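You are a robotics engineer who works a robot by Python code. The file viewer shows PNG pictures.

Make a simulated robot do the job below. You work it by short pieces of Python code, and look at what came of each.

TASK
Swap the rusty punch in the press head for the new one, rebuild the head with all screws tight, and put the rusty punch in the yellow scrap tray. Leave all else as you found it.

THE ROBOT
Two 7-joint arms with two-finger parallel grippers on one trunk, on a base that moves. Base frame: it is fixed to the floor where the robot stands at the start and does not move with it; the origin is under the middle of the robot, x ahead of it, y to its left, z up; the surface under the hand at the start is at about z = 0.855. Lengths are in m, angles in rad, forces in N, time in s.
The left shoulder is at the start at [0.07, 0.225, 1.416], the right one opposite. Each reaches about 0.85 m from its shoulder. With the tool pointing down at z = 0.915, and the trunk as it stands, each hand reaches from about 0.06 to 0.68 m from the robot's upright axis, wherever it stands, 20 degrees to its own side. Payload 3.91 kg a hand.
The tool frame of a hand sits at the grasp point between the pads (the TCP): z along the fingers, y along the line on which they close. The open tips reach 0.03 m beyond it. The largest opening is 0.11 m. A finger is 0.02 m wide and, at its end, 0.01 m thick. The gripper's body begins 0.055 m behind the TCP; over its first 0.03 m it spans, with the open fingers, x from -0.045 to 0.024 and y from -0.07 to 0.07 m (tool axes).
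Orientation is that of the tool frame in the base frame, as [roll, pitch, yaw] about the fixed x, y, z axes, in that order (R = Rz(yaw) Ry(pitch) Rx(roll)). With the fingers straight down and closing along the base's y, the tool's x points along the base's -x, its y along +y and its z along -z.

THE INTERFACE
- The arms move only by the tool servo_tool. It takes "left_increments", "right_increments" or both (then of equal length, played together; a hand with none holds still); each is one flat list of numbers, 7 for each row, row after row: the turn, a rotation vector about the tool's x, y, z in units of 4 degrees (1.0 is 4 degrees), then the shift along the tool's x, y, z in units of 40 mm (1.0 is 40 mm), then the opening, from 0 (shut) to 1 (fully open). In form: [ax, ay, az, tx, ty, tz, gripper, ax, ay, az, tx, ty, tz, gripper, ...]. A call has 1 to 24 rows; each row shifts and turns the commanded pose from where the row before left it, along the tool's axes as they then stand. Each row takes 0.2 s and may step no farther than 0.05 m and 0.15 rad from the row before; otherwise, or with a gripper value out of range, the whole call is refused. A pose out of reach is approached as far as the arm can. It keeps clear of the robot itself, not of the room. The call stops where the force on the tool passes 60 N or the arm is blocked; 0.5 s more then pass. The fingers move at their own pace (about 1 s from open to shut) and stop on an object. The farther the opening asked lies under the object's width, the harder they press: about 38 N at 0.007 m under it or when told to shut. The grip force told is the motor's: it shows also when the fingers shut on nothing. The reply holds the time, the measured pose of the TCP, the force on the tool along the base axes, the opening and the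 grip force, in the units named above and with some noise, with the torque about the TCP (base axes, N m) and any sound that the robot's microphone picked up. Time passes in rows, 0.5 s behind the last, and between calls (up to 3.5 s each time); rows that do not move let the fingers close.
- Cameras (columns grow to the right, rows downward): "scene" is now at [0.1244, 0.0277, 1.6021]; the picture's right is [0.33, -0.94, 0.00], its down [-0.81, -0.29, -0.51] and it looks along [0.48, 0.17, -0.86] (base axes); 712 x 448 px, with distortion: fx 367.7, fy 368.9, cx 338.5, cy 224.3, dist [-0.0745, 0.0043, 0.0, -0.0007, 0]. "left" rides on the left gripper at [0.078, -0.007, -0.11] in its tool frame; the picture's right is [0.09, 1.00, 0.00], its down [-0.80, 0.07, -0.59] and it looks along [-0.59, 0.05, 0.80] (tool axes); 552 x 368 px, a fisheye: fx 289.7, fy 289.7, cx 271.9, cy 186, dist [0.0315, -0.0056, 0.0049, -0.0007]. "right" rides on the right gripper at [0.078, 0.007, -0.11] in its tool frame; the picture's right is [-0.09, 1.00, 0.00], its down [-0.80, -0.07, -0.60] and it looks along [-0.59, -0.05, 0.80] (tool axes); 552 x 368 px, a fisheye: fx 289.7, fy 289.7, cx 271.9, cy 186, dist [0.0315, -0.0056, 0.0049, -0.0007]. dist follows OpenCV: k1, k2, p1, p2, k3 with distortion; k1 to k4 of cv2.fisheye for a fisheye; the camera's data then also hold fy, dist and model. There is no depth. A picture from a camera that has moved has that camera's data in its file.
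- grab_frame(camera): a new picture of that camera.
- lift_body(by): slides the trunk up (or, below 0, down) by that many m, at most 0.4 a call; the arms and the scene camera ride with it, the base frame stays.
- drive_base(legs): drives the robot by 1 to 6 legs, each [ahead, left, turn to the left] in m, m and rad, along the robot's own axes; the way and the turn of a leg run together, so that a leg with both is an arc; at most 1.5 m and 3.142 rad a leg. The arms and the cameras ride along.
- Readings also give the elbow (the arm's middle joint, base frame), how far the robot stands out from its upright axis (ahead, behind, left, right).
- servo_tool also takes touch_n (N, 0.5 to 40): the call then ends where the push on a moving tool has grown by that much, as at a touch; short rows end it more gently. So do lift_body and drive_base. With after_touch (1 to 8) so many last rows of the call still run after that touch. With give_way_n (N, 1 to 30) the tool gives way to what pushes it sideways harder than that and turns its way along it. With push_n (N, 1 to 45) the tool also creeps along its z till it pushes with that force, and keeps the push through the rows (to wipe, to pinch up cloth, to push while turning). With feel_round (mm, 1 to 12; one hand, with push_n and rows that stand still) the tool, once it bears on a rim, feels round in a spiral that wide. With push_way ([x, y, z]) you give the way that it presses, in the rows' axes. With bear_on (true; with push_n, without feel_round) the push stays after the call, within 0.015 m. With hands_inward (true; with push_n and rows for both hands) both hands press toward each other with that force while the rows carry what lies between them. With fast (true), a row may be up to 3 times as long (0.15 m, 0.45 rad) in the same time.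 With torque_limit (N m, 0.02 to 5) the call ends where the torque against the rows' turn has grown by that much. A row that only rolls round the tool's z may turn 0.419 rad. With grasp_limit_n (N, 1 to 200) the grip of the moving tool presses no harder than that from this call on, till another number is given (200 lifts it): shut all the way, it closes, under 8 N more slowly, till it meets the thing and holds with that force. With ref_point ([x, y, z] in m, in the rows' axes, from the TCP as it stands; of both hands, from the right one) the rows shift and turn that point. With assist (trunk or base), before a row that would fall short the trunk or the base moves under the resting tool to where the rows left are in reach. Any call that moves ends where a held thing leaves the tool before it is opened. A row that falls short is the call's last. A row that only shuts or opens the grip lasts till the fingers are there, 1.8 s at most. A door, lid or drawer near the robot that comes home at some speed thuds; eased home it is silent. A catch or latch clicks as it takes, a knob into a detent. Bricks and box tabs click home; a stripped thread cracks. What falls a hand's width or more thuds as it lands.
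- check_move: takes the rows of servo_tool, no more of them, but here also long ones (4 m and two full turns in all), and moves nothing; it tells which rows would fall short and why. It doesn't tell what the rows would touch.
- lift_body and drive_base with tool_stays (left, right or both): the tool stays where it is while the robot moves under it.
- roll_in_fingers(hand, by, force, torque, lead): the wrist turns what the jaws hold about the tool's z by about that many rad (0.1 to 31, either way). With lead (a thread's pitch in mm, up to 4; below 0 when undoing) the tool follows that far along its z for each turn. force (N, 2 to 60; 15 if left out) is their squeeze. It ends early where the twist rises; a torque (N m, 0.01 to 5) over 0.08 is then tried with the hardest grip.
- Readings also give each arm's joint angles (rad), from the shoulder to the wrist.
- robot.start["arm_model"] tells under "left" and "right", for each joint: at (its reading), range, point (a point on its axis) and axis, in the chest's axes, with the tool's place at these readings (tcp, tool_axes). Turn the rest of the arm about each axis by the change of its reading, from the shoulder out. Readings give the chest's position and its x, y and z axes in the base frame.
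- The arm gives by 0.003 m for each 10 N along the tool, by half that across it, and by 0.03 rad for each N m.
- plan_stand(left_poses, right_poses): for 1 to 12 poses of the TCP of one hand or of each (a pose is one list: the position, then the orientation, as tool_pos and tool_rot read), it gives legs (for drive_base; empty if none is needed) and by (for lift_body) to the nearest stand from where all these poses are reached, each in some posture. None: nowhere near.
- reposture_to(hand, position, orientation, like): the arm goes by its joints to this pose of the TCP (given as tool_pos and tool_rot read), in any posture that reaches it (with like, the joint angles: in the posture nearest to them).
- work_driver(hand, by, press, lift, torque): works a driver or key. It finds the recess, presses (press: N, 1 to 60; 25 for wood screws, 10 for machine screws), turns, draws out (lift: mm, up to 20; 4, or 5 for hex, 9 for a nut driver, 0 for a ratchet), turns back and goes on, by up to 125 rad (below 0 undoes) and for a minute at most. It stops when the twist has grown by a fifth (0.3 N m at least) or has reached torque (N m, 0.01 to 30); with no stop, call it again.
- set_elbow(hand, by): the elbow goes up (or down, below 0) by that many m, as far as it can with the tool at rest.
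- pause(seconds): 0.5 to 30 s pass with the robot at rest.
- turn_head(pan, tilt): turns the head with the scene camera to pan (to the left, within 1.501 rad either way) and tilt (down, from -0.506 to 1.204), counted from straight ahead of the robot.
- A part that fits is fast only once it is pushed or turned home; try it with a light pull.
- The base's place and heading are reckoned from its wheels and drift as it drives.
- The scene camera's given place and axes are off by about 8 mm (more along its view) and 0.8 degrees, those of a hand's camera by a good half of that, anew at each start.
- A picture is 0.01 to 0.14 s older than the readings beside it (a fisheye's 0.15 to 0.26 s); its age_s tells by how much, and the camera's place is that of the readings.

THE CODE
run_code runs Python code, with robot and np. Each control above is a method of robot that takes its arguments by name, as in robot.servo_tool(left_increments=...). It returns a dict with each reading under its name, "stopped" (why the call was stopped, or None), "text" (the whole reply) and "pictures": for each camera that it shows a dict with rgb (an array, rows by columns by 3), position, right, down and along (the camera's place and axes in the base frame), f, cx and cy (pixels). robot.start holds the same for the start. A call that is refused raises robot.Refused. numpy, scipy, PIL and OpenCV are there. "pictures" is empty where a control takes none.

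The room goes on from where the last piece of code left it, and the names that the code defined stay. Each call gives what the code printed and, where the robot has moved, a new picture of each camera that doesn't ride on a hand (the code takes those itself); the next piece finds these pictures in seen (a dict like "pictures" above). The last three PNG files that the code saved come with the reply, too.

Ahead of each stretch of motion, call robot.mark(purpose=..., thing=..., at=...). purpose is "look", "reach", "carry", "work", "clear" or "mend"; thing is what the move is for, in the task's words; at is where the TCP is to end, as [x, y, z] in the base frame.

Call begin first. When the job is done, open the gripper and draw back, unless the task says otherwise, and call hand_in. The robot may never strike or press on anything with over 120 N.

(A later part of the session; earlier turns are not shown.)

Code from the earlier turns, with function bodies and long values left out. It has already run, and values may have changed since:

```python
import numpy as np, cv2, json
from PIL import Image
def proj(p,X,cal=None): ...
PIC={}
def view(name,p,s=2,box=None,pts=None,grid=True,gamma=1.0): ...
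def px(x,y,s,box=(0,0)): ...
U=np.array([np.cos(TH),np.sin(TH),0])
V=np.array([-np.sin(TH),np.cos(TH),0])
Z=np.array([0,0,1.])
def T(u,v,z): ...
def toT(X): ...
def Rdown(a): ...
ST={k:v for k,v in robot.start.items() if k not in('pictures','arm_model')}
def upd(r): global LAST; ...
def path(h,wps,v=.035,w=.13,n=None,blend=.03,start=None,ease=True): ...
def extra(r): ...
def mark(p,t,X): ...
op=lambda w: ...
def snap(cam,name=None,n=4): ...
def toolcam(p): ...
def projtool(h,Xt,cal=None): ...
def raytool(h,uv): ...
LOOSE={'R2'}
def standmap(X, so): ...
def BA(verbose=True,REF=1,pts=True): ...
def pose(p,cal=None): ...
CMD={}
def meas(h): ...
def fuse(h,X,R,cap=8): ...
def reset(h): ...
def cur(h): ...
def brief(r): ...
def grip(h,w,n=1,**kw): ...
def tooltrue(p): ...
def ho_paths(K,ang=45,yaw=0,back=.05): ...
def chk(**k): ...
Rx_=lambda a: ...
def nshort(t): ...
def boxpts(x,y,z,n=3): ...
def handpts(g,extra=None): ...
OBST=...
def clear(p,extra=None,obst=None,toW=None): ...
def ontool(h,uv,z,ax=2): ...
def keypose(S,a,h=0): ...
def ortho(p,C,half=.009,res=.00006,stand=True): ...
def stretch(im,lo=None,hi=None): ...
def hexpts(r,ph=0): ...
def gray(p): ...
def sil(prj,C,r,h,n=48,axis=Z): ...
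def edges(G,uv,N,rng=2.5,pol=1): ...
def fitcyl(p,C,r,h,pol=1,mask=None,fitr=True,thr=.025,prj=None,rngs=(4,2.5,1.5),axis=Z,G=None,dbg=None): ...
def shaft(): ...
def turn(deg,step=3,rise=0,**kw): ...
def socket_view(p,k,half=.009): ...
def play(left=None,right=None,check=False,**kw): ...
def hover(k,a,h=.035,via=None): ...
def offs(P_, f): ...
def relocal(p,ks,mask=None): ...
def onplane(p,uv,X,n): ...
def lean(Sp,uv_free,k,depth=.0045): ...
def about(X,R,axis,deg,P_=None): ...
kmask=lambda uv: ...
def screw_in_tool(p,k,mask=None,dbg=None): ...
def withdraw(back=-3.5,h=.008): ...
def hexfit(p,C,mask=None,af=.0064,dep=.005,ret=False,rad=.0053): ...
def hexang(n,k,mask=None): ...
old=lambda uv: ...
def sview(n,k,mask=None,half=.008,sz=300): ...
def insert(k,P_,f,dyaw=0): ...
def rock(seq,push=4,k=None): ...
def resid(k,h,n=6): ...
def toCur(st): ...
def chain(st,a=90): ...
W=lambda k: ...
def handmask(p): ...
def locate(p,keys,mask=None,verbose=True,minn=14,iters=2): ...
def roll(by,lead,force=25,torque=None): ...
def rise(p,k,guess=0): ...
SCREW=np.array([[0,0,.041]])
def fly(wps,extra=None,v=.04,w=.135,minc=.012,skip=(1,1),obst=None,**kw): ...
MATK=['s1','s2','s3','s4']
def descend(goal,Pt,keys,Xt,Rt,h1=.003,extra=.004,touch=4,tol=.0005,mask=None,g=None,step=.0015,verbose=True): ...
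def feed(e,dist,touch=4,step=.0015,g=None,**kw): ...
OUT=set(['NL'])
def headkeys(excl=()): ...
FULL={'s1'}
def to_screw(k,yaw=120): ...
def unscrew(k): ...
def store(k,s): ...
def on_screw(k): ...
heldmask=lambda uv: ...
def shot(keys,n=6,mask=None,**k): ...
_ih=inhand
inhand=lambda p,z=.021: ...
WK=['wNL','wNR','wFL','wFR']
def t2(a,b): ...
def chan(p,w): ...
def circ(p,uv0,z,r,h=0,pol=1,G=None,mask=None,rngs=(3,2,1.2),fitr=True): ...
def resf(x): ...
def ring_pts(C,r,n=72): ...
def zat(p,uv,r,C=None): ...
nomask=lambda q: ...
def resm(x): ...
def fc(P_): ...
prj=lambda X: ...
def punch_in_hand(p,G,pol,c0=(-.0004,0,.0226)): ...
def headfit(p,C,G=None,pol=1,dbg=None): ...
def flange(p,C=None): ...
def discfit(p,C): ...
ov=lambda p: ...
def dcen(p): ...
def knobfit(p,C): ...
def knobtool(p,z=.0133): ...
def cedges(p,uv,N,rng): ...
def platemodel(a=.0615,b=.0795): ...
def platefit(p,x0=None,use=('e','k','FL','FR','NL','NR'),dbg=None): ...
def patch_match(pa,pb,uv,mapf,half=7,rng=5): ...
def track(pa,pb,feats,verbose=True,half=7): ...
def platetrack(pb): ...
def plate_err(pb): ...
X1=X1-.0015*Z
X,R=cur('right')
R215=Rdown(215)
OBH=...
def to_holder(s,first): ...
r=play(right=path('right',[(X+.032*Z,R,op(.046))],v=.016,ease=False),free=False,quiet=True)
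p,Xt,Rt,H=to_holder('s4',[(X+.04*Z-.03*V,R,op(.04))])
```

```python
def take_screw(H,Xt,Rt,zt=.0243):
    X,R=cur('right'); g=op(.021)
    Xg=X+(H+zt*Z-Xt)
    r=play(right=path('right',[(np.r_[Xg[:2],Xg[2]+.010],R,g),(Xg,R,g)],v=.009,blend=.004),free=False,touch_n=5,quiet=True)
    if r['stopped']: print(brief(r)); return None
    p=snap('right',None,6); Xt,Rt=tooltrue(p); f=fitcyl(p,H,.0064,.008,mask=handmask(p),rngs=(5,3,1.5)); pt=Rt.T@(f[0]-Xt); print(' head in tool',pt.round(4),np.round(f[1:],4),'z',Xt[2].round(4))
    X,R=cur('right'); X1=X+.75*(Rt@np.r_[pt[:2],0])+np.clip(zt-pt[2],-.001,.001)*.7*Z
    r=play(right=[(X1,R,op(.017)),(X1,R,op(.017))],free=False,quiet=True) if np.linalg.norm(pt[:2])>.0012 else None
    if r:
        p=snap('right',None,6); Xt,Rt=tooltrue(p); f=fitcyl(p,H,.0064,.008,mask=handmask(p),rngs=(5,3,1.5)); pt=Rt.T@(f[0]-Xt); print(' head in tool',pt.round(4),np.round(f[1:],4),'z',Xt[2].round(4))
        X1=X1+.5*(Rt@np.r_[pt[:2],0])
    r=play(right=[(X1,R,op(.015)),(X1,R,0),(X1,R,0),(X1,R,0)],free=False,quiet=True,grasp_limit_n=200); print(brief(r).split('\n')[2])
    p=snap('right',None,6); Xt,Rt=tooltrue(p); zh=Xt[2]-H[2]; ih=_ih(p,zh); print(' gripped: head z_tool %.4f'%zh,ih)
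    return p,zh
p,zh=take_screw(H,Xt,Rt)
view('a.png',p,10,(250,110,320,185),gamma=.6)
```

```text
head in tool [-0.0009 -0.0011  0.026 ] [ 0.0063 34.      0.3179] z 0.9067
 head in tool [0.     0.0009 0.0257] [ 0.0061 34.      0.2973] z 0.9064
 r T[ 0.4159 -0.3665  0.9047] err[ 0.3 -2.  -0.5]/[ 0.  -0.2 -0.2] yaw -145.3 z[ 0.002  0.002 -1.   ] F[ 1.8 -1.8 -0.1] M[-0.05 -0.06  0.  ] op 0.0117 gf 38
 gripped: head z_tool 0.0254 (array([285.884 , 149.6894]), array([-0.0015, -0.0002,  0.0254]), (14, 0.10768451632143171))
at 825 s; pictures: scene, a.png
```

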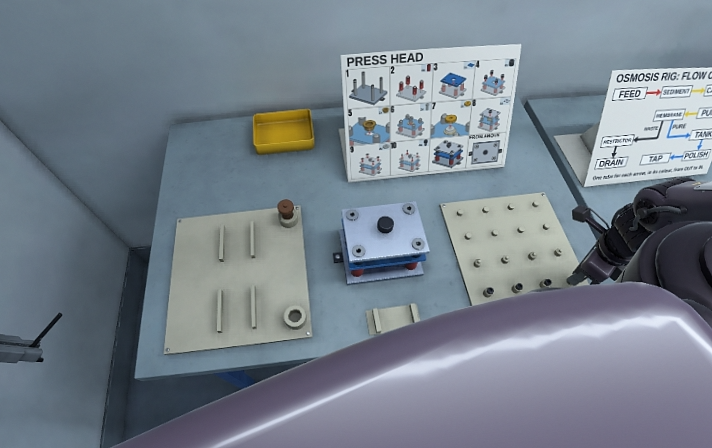

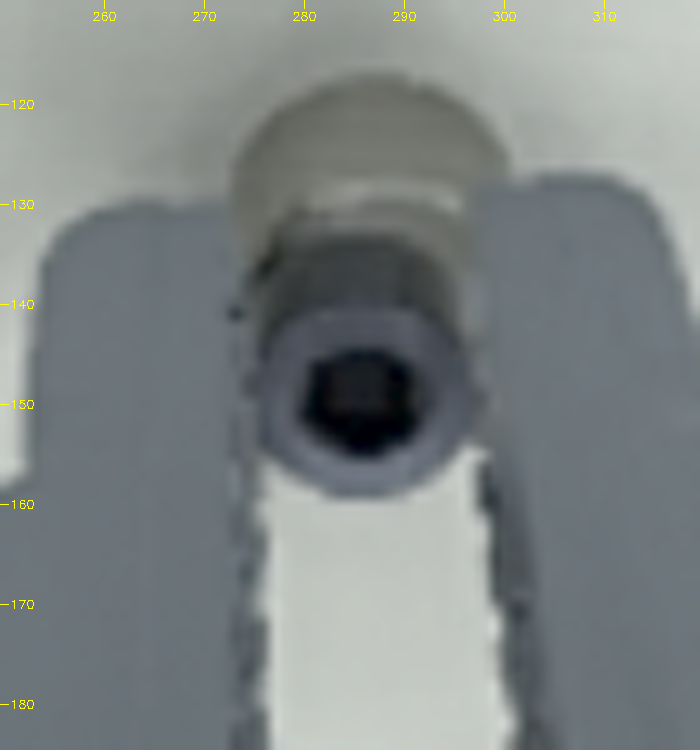

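```python
for k in ('R61','R62','R78','R79','R88','R89','R71'): print(k,_ih(PIC[k],.024))
R300=Rdown(300); ZH=zh
def to_head(k,zh,Rk):
    X,R=cur('right'); S=W('s'+k); mark('carry','screw',S+(zh+.006)*Z)
    r=play(right=path('right',[(X+.018*Z,R,0)],v=.006,ease=False),free=False,quiet=True,touch_n=8)
    if r['stopped']: print(brief(r)); return
    X,R=cur('right'); ex=boxpts((-.007,.007),(-.007,.007),(.024,.045))
    wps=[(np.r_[(X*.9+S*.1)[:2],1.0],R,0),(np.r_[(X*.3+S*.7)[:2],1.045],Rk,0),(np.r_[S[:2],1.04],Rk,0),(S+(zh+.017)*Z,Rk,0)]
    r=fly(wps,extra=ex,obst=OBH,v=.04,minc=.008,skip=(0,3)); print(brief(r).split('\n')[2])
    p=snap('right',None,8); PIC['I'+k]=p; print(' in hand',_ih(p,zh)); return p
p=to_head('FR',ZH,R300)
view('a.png',p,2.5,(0,0,552,240),gamma=.8); view('b.png',p,12,(250,90,320,170),gamma=.7,pts=np.vstack([proj(p,ring_pts(W('wFR'),.012)),proj(p,ring_pts(W('wFR'),.0045,24))]))
```

```text
R61 (array([286.1819, 151.3083]), array([-0.0017, -0.0001,  0.024 ]), (13, 0.12264855524434679))
R62 (array([286.2505, 151.31  ]), array([-0.0017, -0.0001,  0.024 ]), (13, 0.11031619531046291))
R78 (array([285.962, 150.888]), array([-0.0015, -0.0002,  0.024 ]), (15, 0.10916167015872723))
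R79 (array([285.8925, 149.8229]), array([-0.0008, -0.0002,  0.024 ]), (15, 0.13023881271360874))
R88 None
R89 (array([283.9879, 148.2922]), array([ 0.0002, -0.0012,  0.024 ]), (10, 0.13177669199147615))
R71 (array([285.7954, 150.1132]), array([-0.001 , -0.0003,  0.024 ]), (14, 0.10575035597684977))
NOT RUN check 19 rows: every row is in reach {'head': (0.031, 15), 'mat': (0.005, 0)}
Traceback (most recent call last):
  File "code144", line 11, in <module>
    p=to_head('FR',ZH,R300)
  File "code144", line 9, in to_head
    r=fly(wps,extra=ex,obst=OBH,v=.04,minc=.008,skip=(0,3)); print(brief(r).split('\n')[2])
                                                                   ~~~~~^^^
  File "code26", line 16, in brief
    return 't=%.1f stopped=%s\n '%(ST['time_s'],r.get('stopped'))+'\n '.join(o)
                                                ^^^^^
AttributeError: 'NoneType' object has no attribute 'get'
at 827 s; pictures: scene
```

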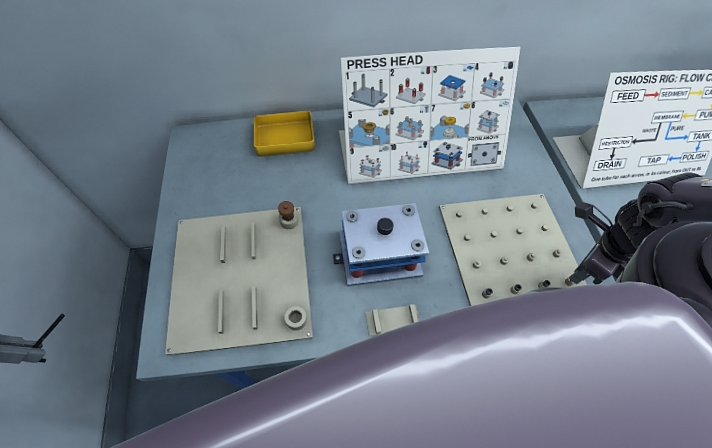

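```python
def to_head(k,zh,Rk,lift=True):
    X,R=cur('right'); S=W('s'+k); mark('carry','screw',S+(zh+.006)*Z)
    if lift:
        r=play(right=path('right',[(X+.018*Z,R,0)],v=.006,ease=False),free=False,quiet=True,touch_n=8)
        if r['stopped']: print(brief(r)); return
    X,R=cur('right'); ex=boxpts((-.007,.007),(-.007,.007),(.024,.045))
    wps=[(np.r_[(X*.9+S*.1)[:2],1.005],R,0),(np.r_[(X*.3+S*.7)[:2],1.047],Rk,0),(np.r_[S[:2],1.042],Rk,0),(S+(zh+.017)*Z,Rk,0)]
    r=fly(wps,extra=ex,obst=OBH,v=.04,minc=.008,skip=(1,3)); print(brief(r).split('\n')[2])
    p=snap('right',None,8); PIC['I'+k]=p; print(' in hand',_ih(p,zh)); return p
p=to_head('FR',ZH,R300,lift=False)
view('a.png',p,2.5,(0,0,552,240),gamma=.8); view('b.png',p,12,(250,90,320,170),gamma=.7,pts=np.vstack([proj(p,ring_pts(W('wFR'),.012)),proj(p,ring_pts(W('wFR'),.0045,24))]))
```

```text
r T[ 0.5864 -0.0171  1.014 ] err[0.5 0.2 1.9]/[-0.1  0.1 -0.1] yaw -60.2 z[-0.002 -0.001 -1.   ] F[-1.1 -0.  -0.1] M[-0.01 -0.03  0.  ] op 0.0117 gf 38
 in hand (array([285.7894, 149.5471]), array([-0.0014, -0.0003,  0.0254]), (14, 0.10261647829769852))
at 832 s; pictures: scene, a.png, b.png
```

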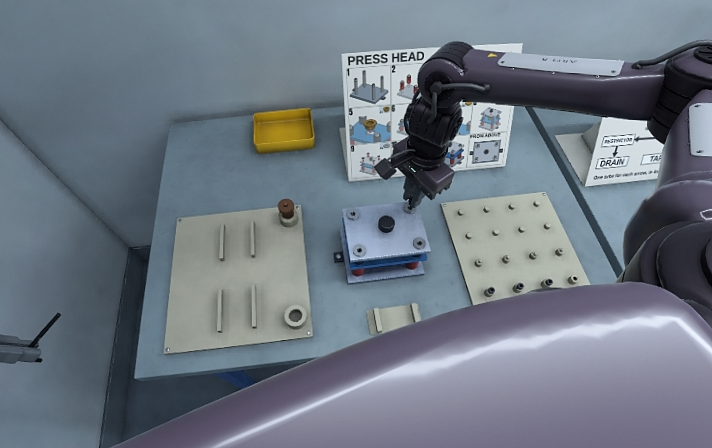

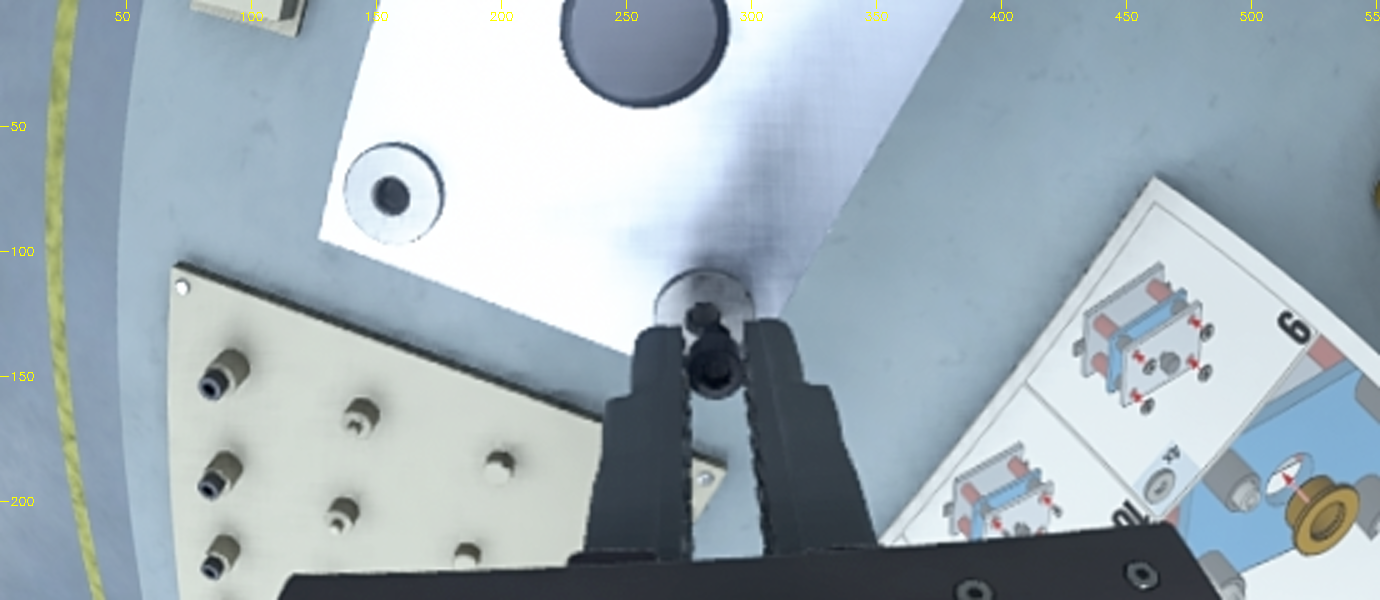

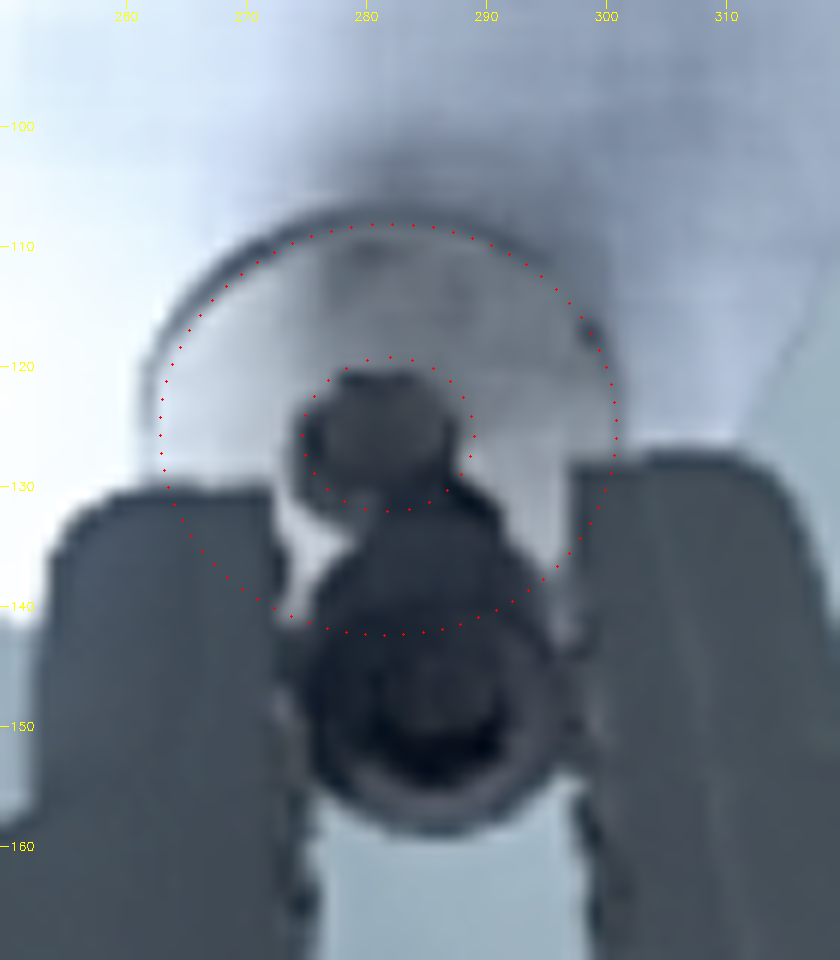

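```python
p=PIC['IFR']
Xt,Rt=locate(p,WK+['knob'],mask=heldmask)
def washer(p,k,dbg=None):
    """centre of washer k: hole rim and outer rim"""
    hm=handmask(p); C=W('w'+k); mk=lambda q:hm(q)|heldmask(q)
    a=fitcyl(p,C,.0045,0,pol=1,mask=mk,rngs=(3,2,1.2),fitr=False,dbg=dbg)
    b=fitcyl(p,C,.0119,0,pol=-1,mask=lambda q:hm(q)|(q[:,1]>127),rngs=(3,2,1.2),dbg=dbg)
    return a,b
dbg=[]; a,b=washer(p,'FR',dbg); print(toT(W('wFR')),toT(a[0]),a[1:],toT(b[0]),b[1:])
for z in (.042,.0434,.045): print(z,ontool('right',px(425,472,12,(250,90)),z),ontool('right',px(497,520,12,(250,90)),z))
pts=np.vstack(dbg+[prj(ring_pts(np.array([-.0014,-.0002,.0434]),.004,24)),prj(ring_pts(np.array([-.0014,-.0002,.0334]),.0064,24))])
view('b.png',p,16,(258,100,312,165),gamma=.5,pts=pts)
```

```text
locate [('wNR', [0.2, -0.1]), ('wFR', [0.6, 0.2]), ('knob', [-0.7, -0.0])] TCP [ 0.587  -0.0157  1.0143] vs cmd [1.1 1.6 2.2] vs read [0.6 1.4 0.3]
[ 0.5857 -0.0173  0.9611] [ 0.5854 -0.0176  0.9611] (np.float64(0.004499985893821629), 23, 0.09294431689023383) [ 0.5855 -0.0169  0.9611] (np.float64(0.011983972681384713), 21, 0.1280114866402607)
0.042 [0.0031 0.0001 0.042 ] [0.0002 0.0035 0.042 ]
0.0434 [0.0024 0.0001 0.0434] [-0.0005  0.0035  0.0434]
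0.045 [0.0016 0.0001 0.045 ] [-0.0013  0.0036  0.045 ]
at 832 s; pictures: b.png
```

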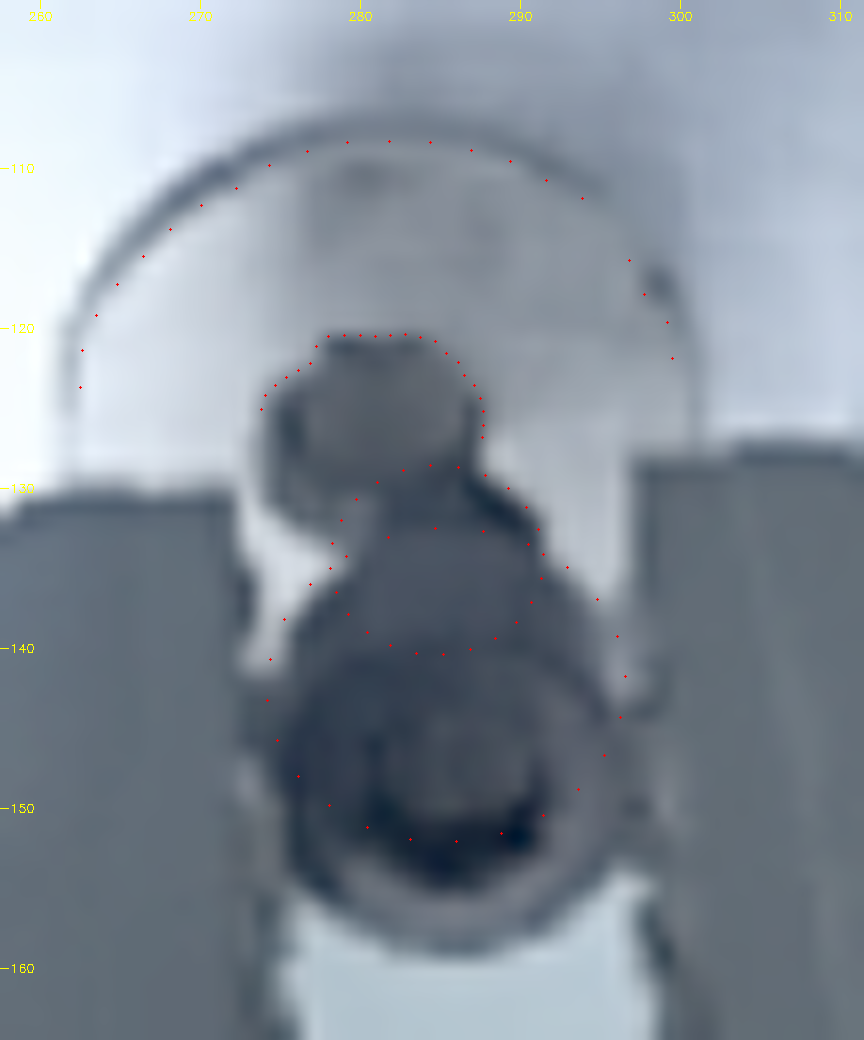

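```python
PtS=np.array([-.0014,.0002,.0434])
def aim(k,Pt,show=None):
    p=snap('right',None,8); PIC['A%d'%len(PIC)]=p
    Xt,Rt=locate(p,[w for w in WK if w[1:] in OUT and w[1:]!=k]+['s'+j for j in('NL','NR','FL','FR') if j not in OUT and j not in LOOSE]+['knob'],mask=heldmask,verbose=False)
    dbg=[]; a,b=washer(p,k,dbg); 
    if b is not None and abs(b[1]-.012)<.0005: C=b[0] if (a is None or a[2]<14) else (a[0]+b[0])/2
    else: C=a[0] if a is not None else W('w'+k)
    e=C-(Xt+Rt@Pt); print(' washer',toT(C).round(4),'model',toT(W('w'+k)).round(4),[None if q is None else (toT(q[0]-C)[:2].round(4),round(q[1],4),q[2]) for q in(a,b)],'to go',(toT(e)*1e3).round(1),'vs cmd',(toT(Xt-cur('right')[0])*1e3).round(1),'F',toT(ST['right_force']).round(1))
    if show: view(show,p,14,(258,100,312,165),gamma=.55,pts=np.vstack([proj(p,ring_pts(C,.012)),proj(p,ring_pts(C,.0045,24)),prj(ring_pts(Pt,.004,24))]))
    return e,p
LOOSE=set()
e=T(.5855,-.0173,.9611)-(Xt+Rt@PtS); print(toT(e))
X,R=cur('right'); X1=X+e*np.array([.8,.8,1])+.003*Z
r=play(right=path('right',[(np.r_[X1[:2],X1[2]+.003],R,0),(X1,R,0)],v=.005,blend=.002),free=False,quiet=True,touch_n=3)
print(r['stopped']); e,p=aim('FR',PtS,'a.png')
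```

```text
[-0.0024 -0.0004 -0.0098]
None
 washer [ 0.585  -0.0163  0.9611] model [ 0.5857 -0.0173  0.9611] [None, (array([0., 0.]), np.float64(0.0116), 15)] to go [ 0.7  0.9 -1.4] vs cmd [-0.5  1.6  0.6] F [ 0.3 -0.6 -0.1]
at 833 s; pictures: scene, a.png
```

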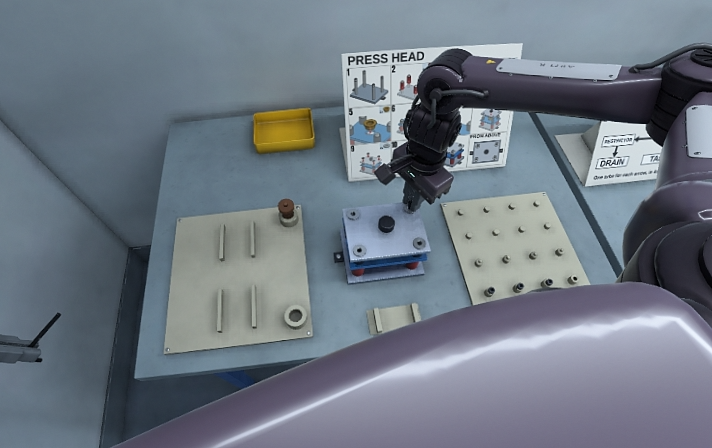

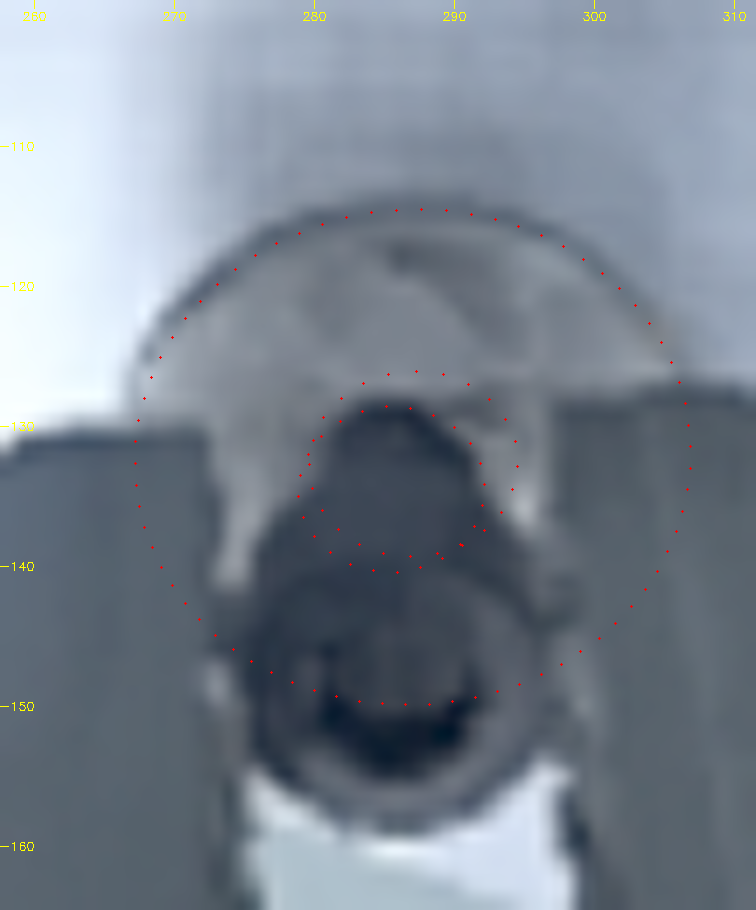

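```python
X,R=cur('right')
r=feed(R@np.array([-.0001,.0008,0]),.009,touch=3,step=.001); print(brief(r).split('\n')[2])
e,p=aim('FR',PtS,'a.png'); print('head top z',(tooltrue(p)[0][2]-ZH).round(4))
```

```text
feed stopped in row 9 ( F [ 1.   1.6 -1.2] went 0.0060
 r T[ 0.5858 -0.0156  0.9993] err[1.1 1.7 0. ]/[ 0.  -0.  -0.2] yaw -60.3 z[-0.001 -0.    -1.   ] F[ 1.   1.6 -1.2] M[ 0.01 -0.04 -0.03] op 0.0117 gf 38
 washer [ 0.5862 -0.0159  0.9611] model [ 0.5857 -0.0173  0.9611] [None, (array([0., 0.]), np.float64(0.0122), 10)] to go [0.3 1.2 5.2] vs cmd [ 0.3  1.3 -0. ] F [ 1.   1.6 -1.2]
head top z 0.9739
at 835 s; pictures: scene, a.png
```

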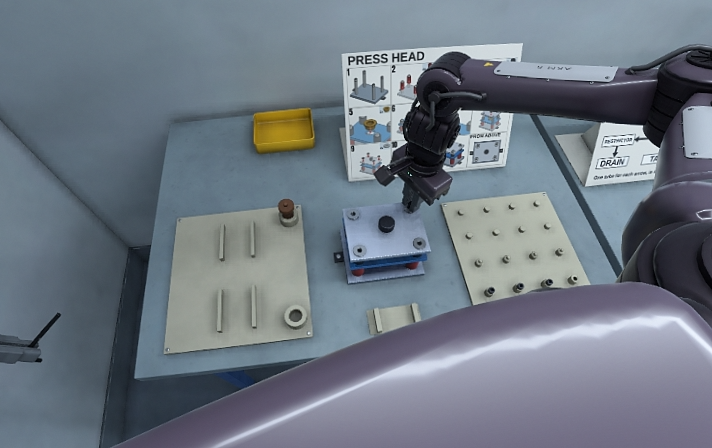

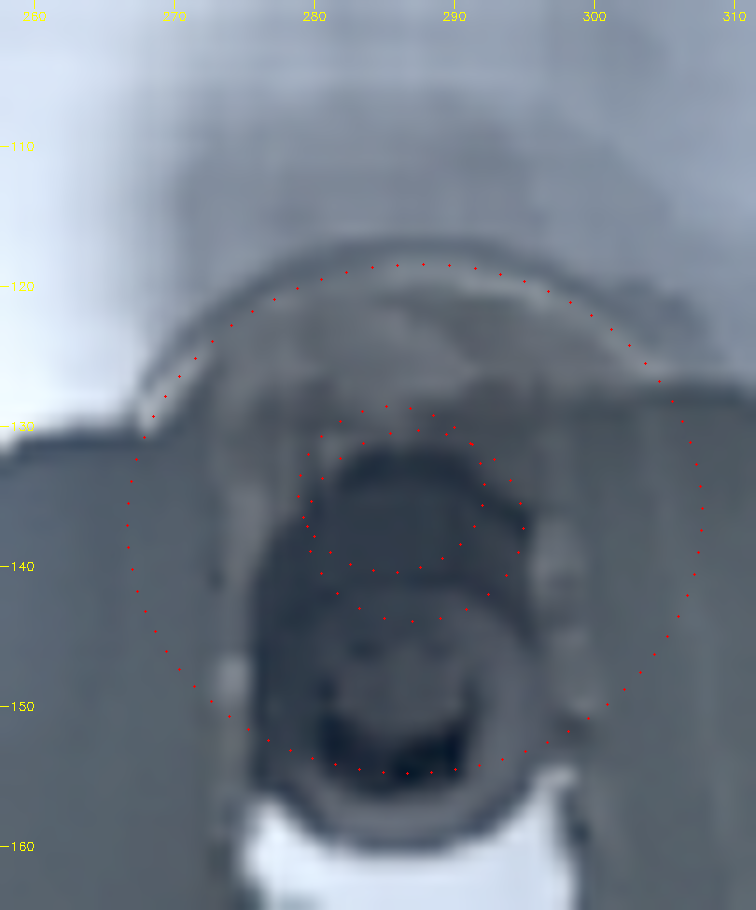

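```python
def spin(deg,ref,push=3,tl=.15,step=15,g=0):
    n=int(np.ceil(abs(deg)/step)); sp=np.minimum(1,np.minimum(np.arange(n+2)+.5,n+1.5-np.arange(n+2))/2); a=deg*sp/sp.sum()
    rows=[]
    for x in a: rows+=[0,0,x/4,0,0,0,g]
    z0=meas('right')[0][2]; k=dict(right_increments=[float(x) for x in rows],ref_point=[float(ref[0]),float(ref[1]),0.],torque_limit=tl)
    if push: k['push_n']=push
    r=upd(robot.servo_tool(**k)); reset('right'); print(brief(r).split('\n')[0],brief(r).split('\n')[2],'dz %.4f'%(meas('right')[0][2]-z0),{a:b for a,b in extra(r).items() if 'allow' not in a}); return r
mark('work','screw',W('sFR')+.025*Z)
r=spin(240,(-.0016,.0003))
p=snap('right',None,8); PIC['A%d'%len(PIC)]=p
view('a.png',p,2.5,(0,0,552,240),gamma=.8); view('b.png',p,14,(258,100,312,165),gamma=.55); print(_ih(p,.024))
```

```text
t=839.3 stopped=None  r T[ 0.5854 -0.0191  0.9994] err[0. 0. 0.]/[0. 0. 0.] yaw 59.6 z[ 0.003  0.    -1.   ] F[0.5 1.3 2.4] M[ 0.05 -0.07  0.02] op 0.0117 gf 38 dz 0.0001 {}
(array([286.1487, 150.8198]), array([-0.0014, -0.0001,  0.024 ]), (13, 0.10793777885724043))
at 839 s; pictures: scene, a.png, b.png
```

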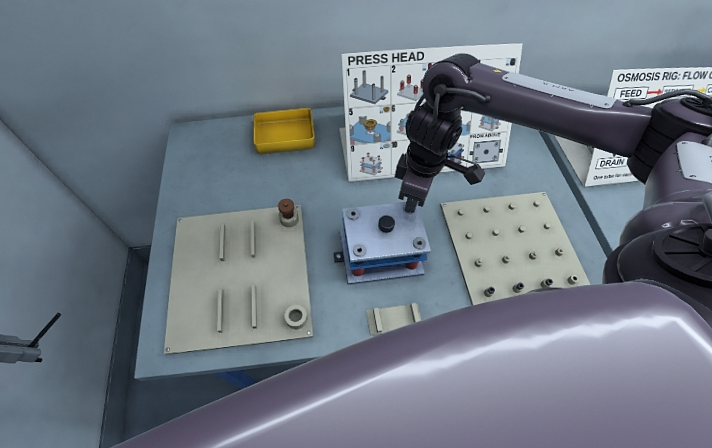

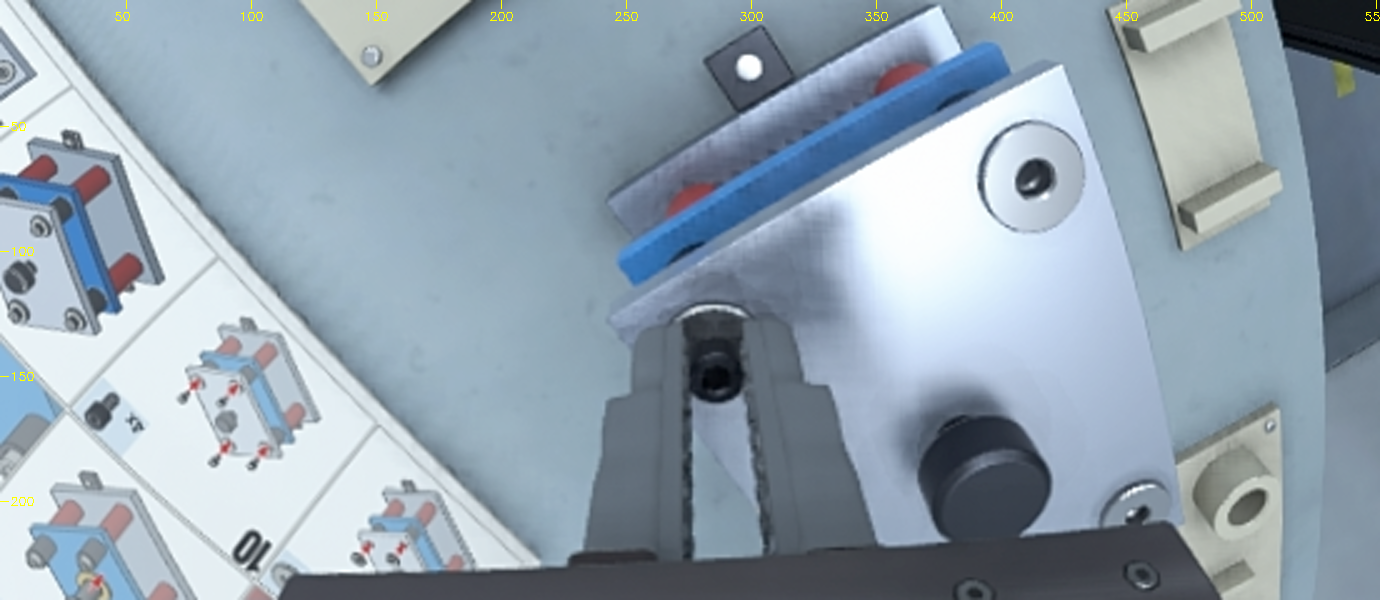

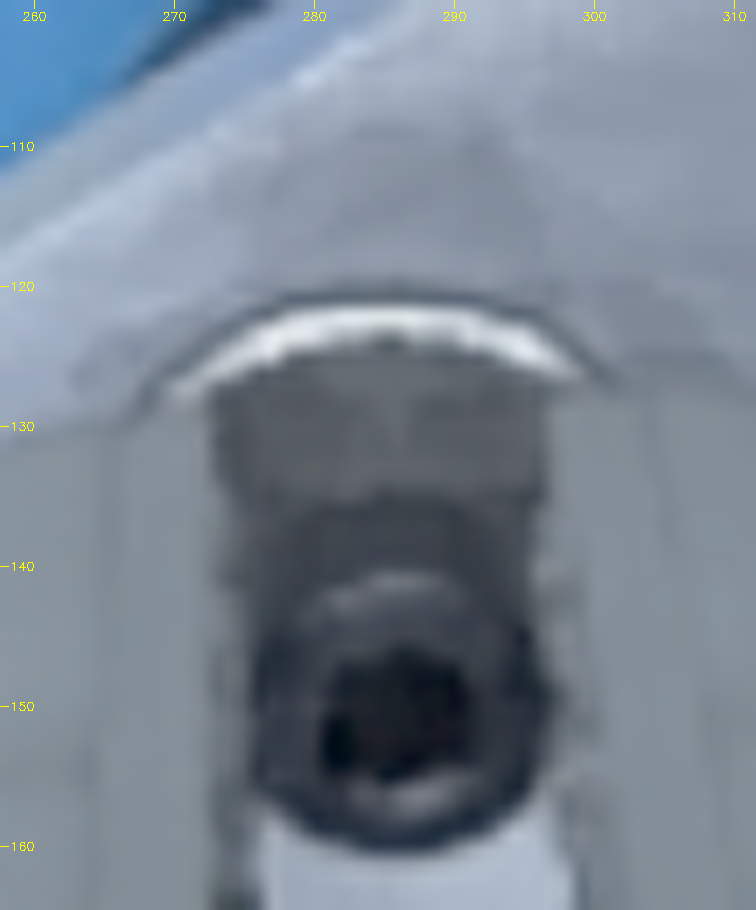

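```python
LOOSE.add('FR'); OUT.discard('FR')
def lkeys(k): return [w for w in WK if w[1:] in OUT and w[1:]!=k]+['s'+j for j in('NL','NR','FL','FR') if j not in OUT and j not in LOOSE and j!=k]+['knob']
Xt,Rt=locate(p,lkeys('FR'),mask=heldmask); S=W('sFR'); print('post axis in tool',Rt.T@(S+.005*Z-Xt))
def swing_back(k,Xt,yaw0,yaw1=300,zt=None,g=op(.021),frac=1.):
    X,R=cur('right'); S=W('s'+k); d=np.r_[(S-Xt)[:2]*frac,0 if zt is None else zt-Xt[2]]
    r=play(right=[(X,R,g),(X,R,g),(X+d,Rdown(yaw0),g)],free=False,quiet=True)
    deg=yaw1-yaw0; n=int(np.ceil(abs(deg)/22)); sp=np.minimum(1,np.minimum(np.arange(n+2)+.5,n+1.5-np.arange(n+2))/2); a=deg*sp/sp.sum(); rows=[]
    for x in a: rows+=[0,0,float(-x/4),0,0,0,float(g)]
    r=upd(robot.servo_tool(right_increments=rows)); CMD['right']=(X+d,Rdown(yaw1)); print(brief(r).split('\n')[2]); return r
r=swing_back('FR',Xt,60)
p=snap('right',None,8); PIC['A%d'%len(PIC)]=p; Xt,Rt=locate(p,lkeys('FR'),mask=heldmask); print('post axis in tool',Rt.T@(S+.005*Z-Xt)); rise(p,'sFR',.005)
view('b.png',p,14,(258,100,312,165),gamma=.55,pts=np.vstack([proj(p,ring_pts(W('wFR'),.012)),proj(p,ring_pts(S+.005*Z,.0064,24))]))
```

```text
locate [('knob', [0.1, -0.1])] TCP [ 0.5825 -0.0197  0.9976] vs cmd [-2.9 -0.7 -1.8] vs read [-2.9 -0.7 -1.8]
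post axis in tool [-0.0035 -0.0015  0.0236]
 r T[ 0.5877 -0.0185  0.998 ] err[-0.8 -1.9 -1.4]/[-0.2  0.1  0.6] yaw -59.4 z[-0.003 -0.003 -1.   ] F[0.1 0.7 0.2] M[-0.03  0.    0.  ] op 0.0208 gf 0
 locate [('knob', [0.1, -0.0])] TCP [ 0.5919 -0.014   0.9979] vs cmd [ 3.4  2.7 -1.5] vs read [ 4.2  4.5 -0.1]
post axis in tool [ 0.0004 -0.007   0.0239]
 rise 0.0026 res [-5.4 -0. ] fit (np.float64(0.006070016282493651), 21, 0.192947118612967) in tool [ 0.0004 -0.007   0.0263] washer [0.0003 0.0007 0.008 ]
at 845 s; pictures: scene, b.png
```

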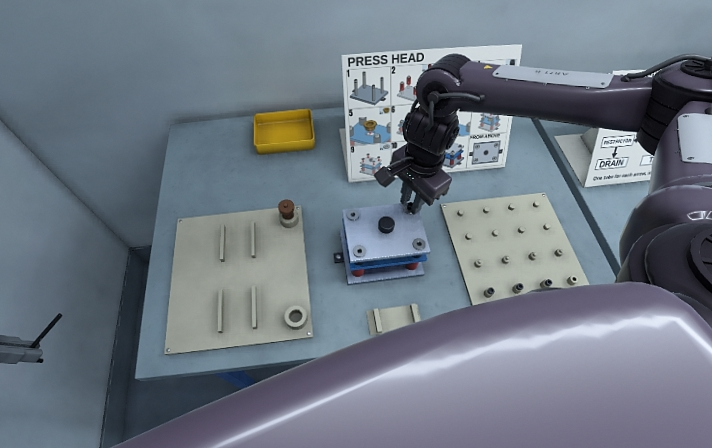

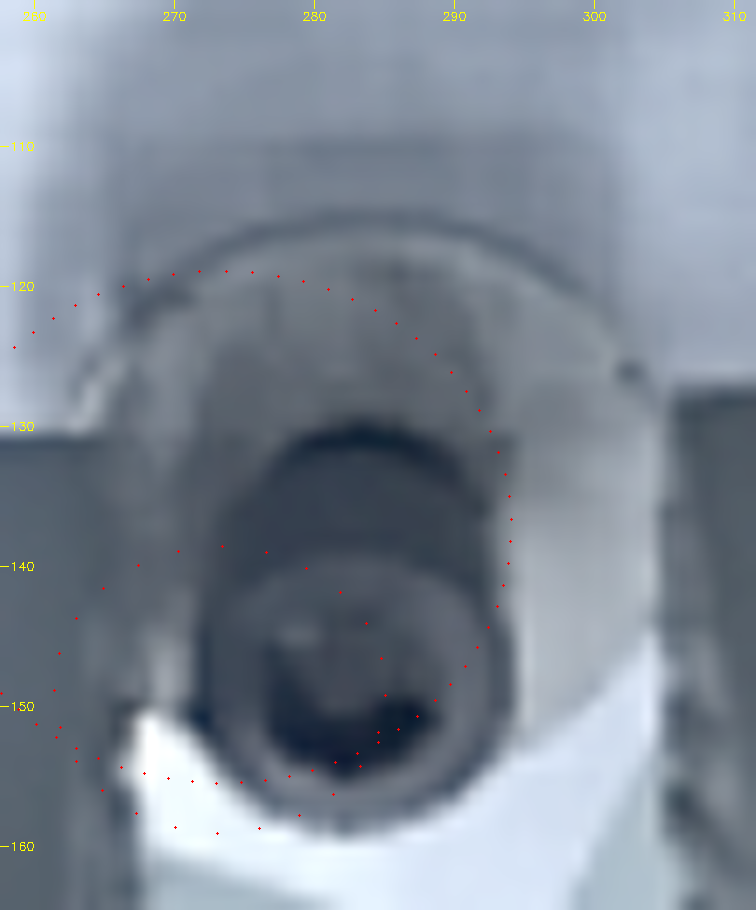

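```python
pI=PIC['IFR']
FFR=[(px(x,y,2.5),z) for x,y,z in [(391,196,.961),(322,237,.957),(182,287,.858),(360,415,.866),(342,514,.866),(499,465,.862),(706,478,.858),(297,33,.856),(1156,180,.87),(645,103,.983),(570,50,.983),(720,55,.983)]]
Xt,Rt=track(pI,p,FFR); print('post axis in tool',Rt.T@(S+.005*Z-Xt))
view('a.png',p,2.5,(0,0,552,240),gamma=.8)
view('b.png',p,14,(258,100,312,165),gamma=.55,pts=np.vstack([proj(p,ring_pts(W('wFR'),.012)),proj(p,ring_pts(S+.005*Z,.0064,24))]))
```

```text
track n 10 res [ 0.1  0.4  0.   0.3  0.3  0.5 15.4  0.1  0.7  2.5] TCP [ 0.5883 -0.0167  0.9986] vs cmd [-0.2  0.  -0.8]
post axis in tool [ 0.0006 -0.0027  0.0245]
at 845 s; pictures: a.png, b.png
```

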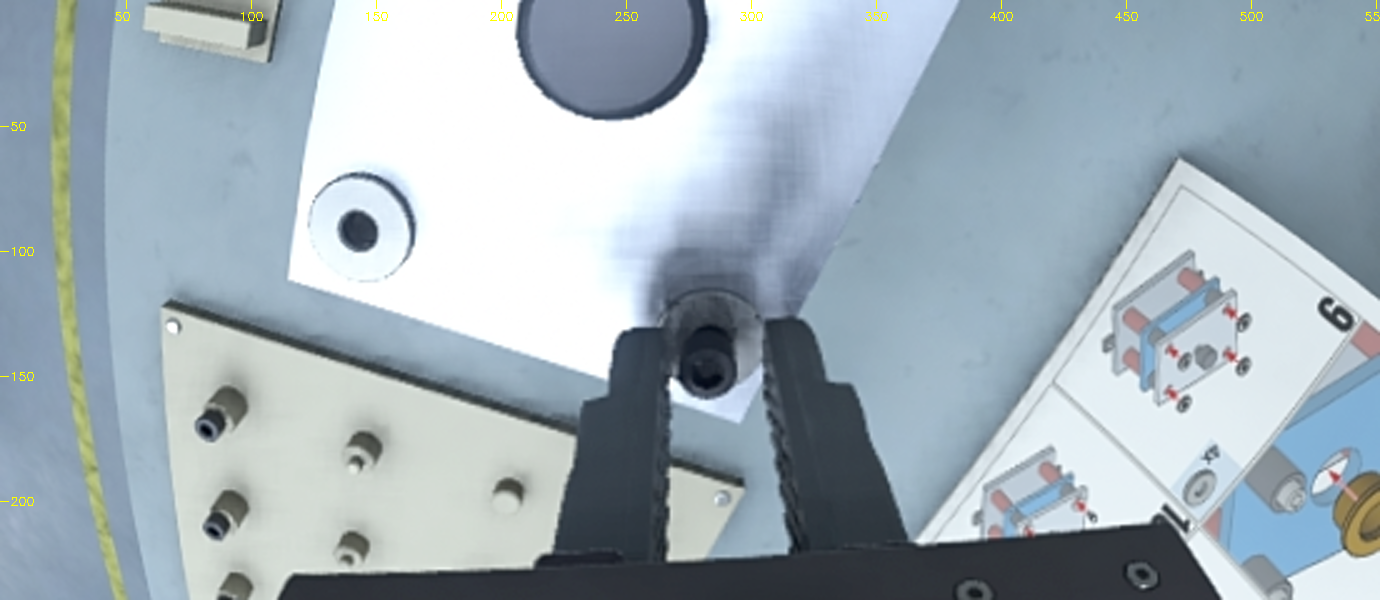

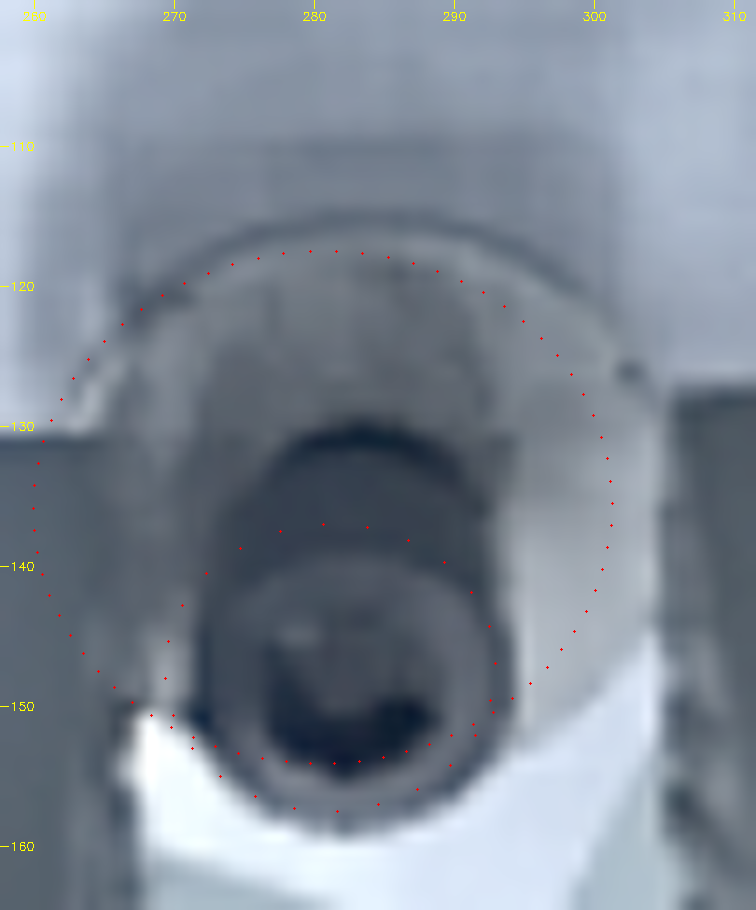

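```python
pB=p; q=PIC['R87']
Image.fromarray(np.hstack([view(None,x,7,(235,95,335,185),gamma=.6) for x in (q,pB)])).save('a.png')
view('b.png',q,2.5,(0,0,552,240),gamma=.8)
```

```text
at 845 s; pictures: a.png, b.png
```

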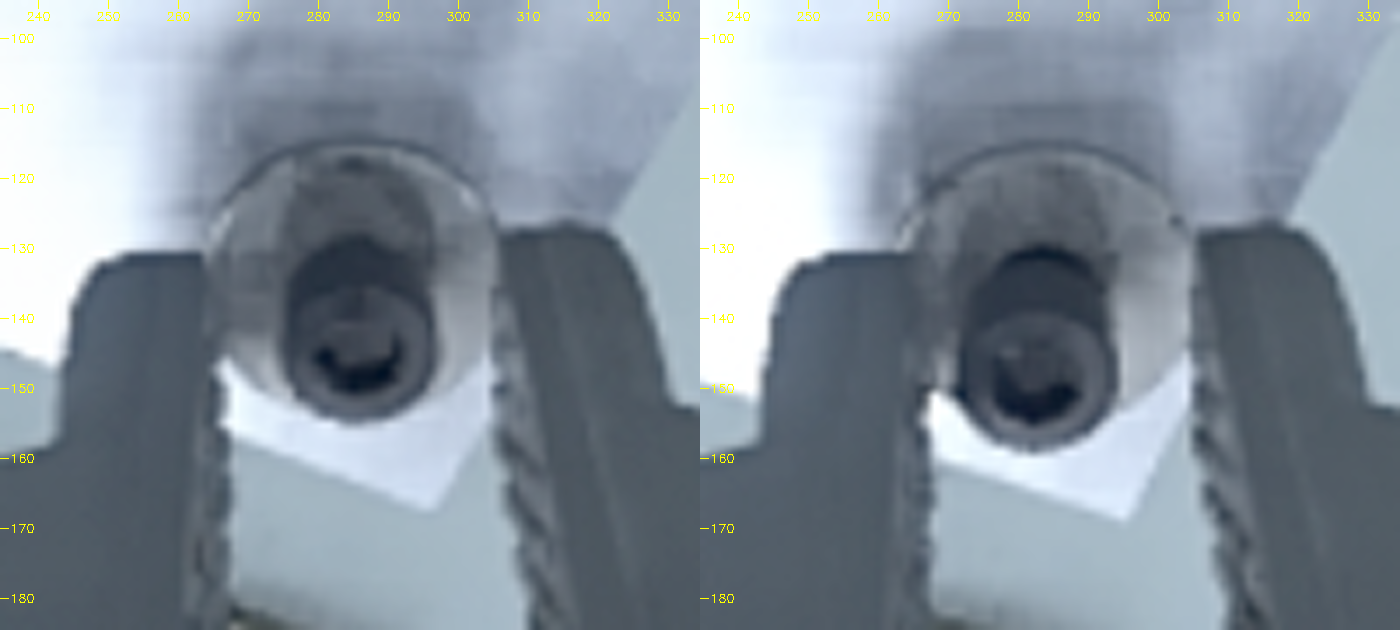

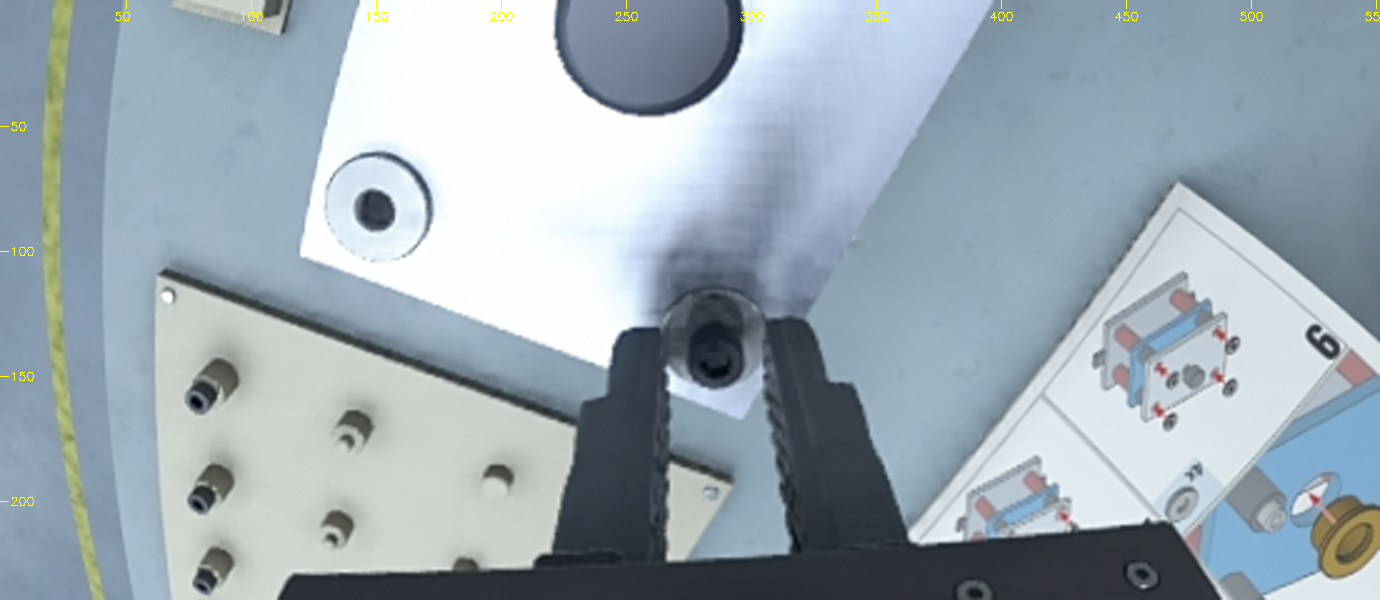

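```python
def yawof(R): xt=toT(R[:,0]); return np.degrees(np.arctan2(-xt[1],-xt[0]))%360
pC=snap('right','AC',8)
for x in (q,pI,pB,pC):
    d=x.pop('d',None); Xr,Rr=tooltrue(x); print(toT(Xr),yawof(Rr).round(2),toT(Rr[:,2]),d)
    if d is not None: x['d']=d
r=upd(robot.grab_frame(camera='right')) if False else robot.grab_frame(camera='right'); print(r['text'][:900])
Image.fromarray(np.vstack([view(None,x,2.5,(0,0,552,240),gamma=.8) for x in (pB,pC)])).save('a.png')
```

```text
[ 0.5865 -0.0179  0.9994] 299.82 [ 0.0021 -0.0068 -1.    ] [ 0.0002 -0.      0.     -0.0001 -0.0014 -0.0008]
[ 0.5869 -0.0161  1.015 ] 299.77 [ 0.0004 -0.001  -1.    ] [ 0.      0.0007 -0.0002  0.0002 -0.0006  0.0003]
[ 0.5888 -0.0168  0.9982] 300.55 [-0.0013 -0.0039 -1.    ] [ 0.0018 -0.0396  0.0602  0.0048 -0.0001 -0.0007]
[ 0.5888 -0.0168  0.9982] 300.55 [-0.0013 -0.0039 -1.    ] None
taken
at 845 s; pictures: a.png
```

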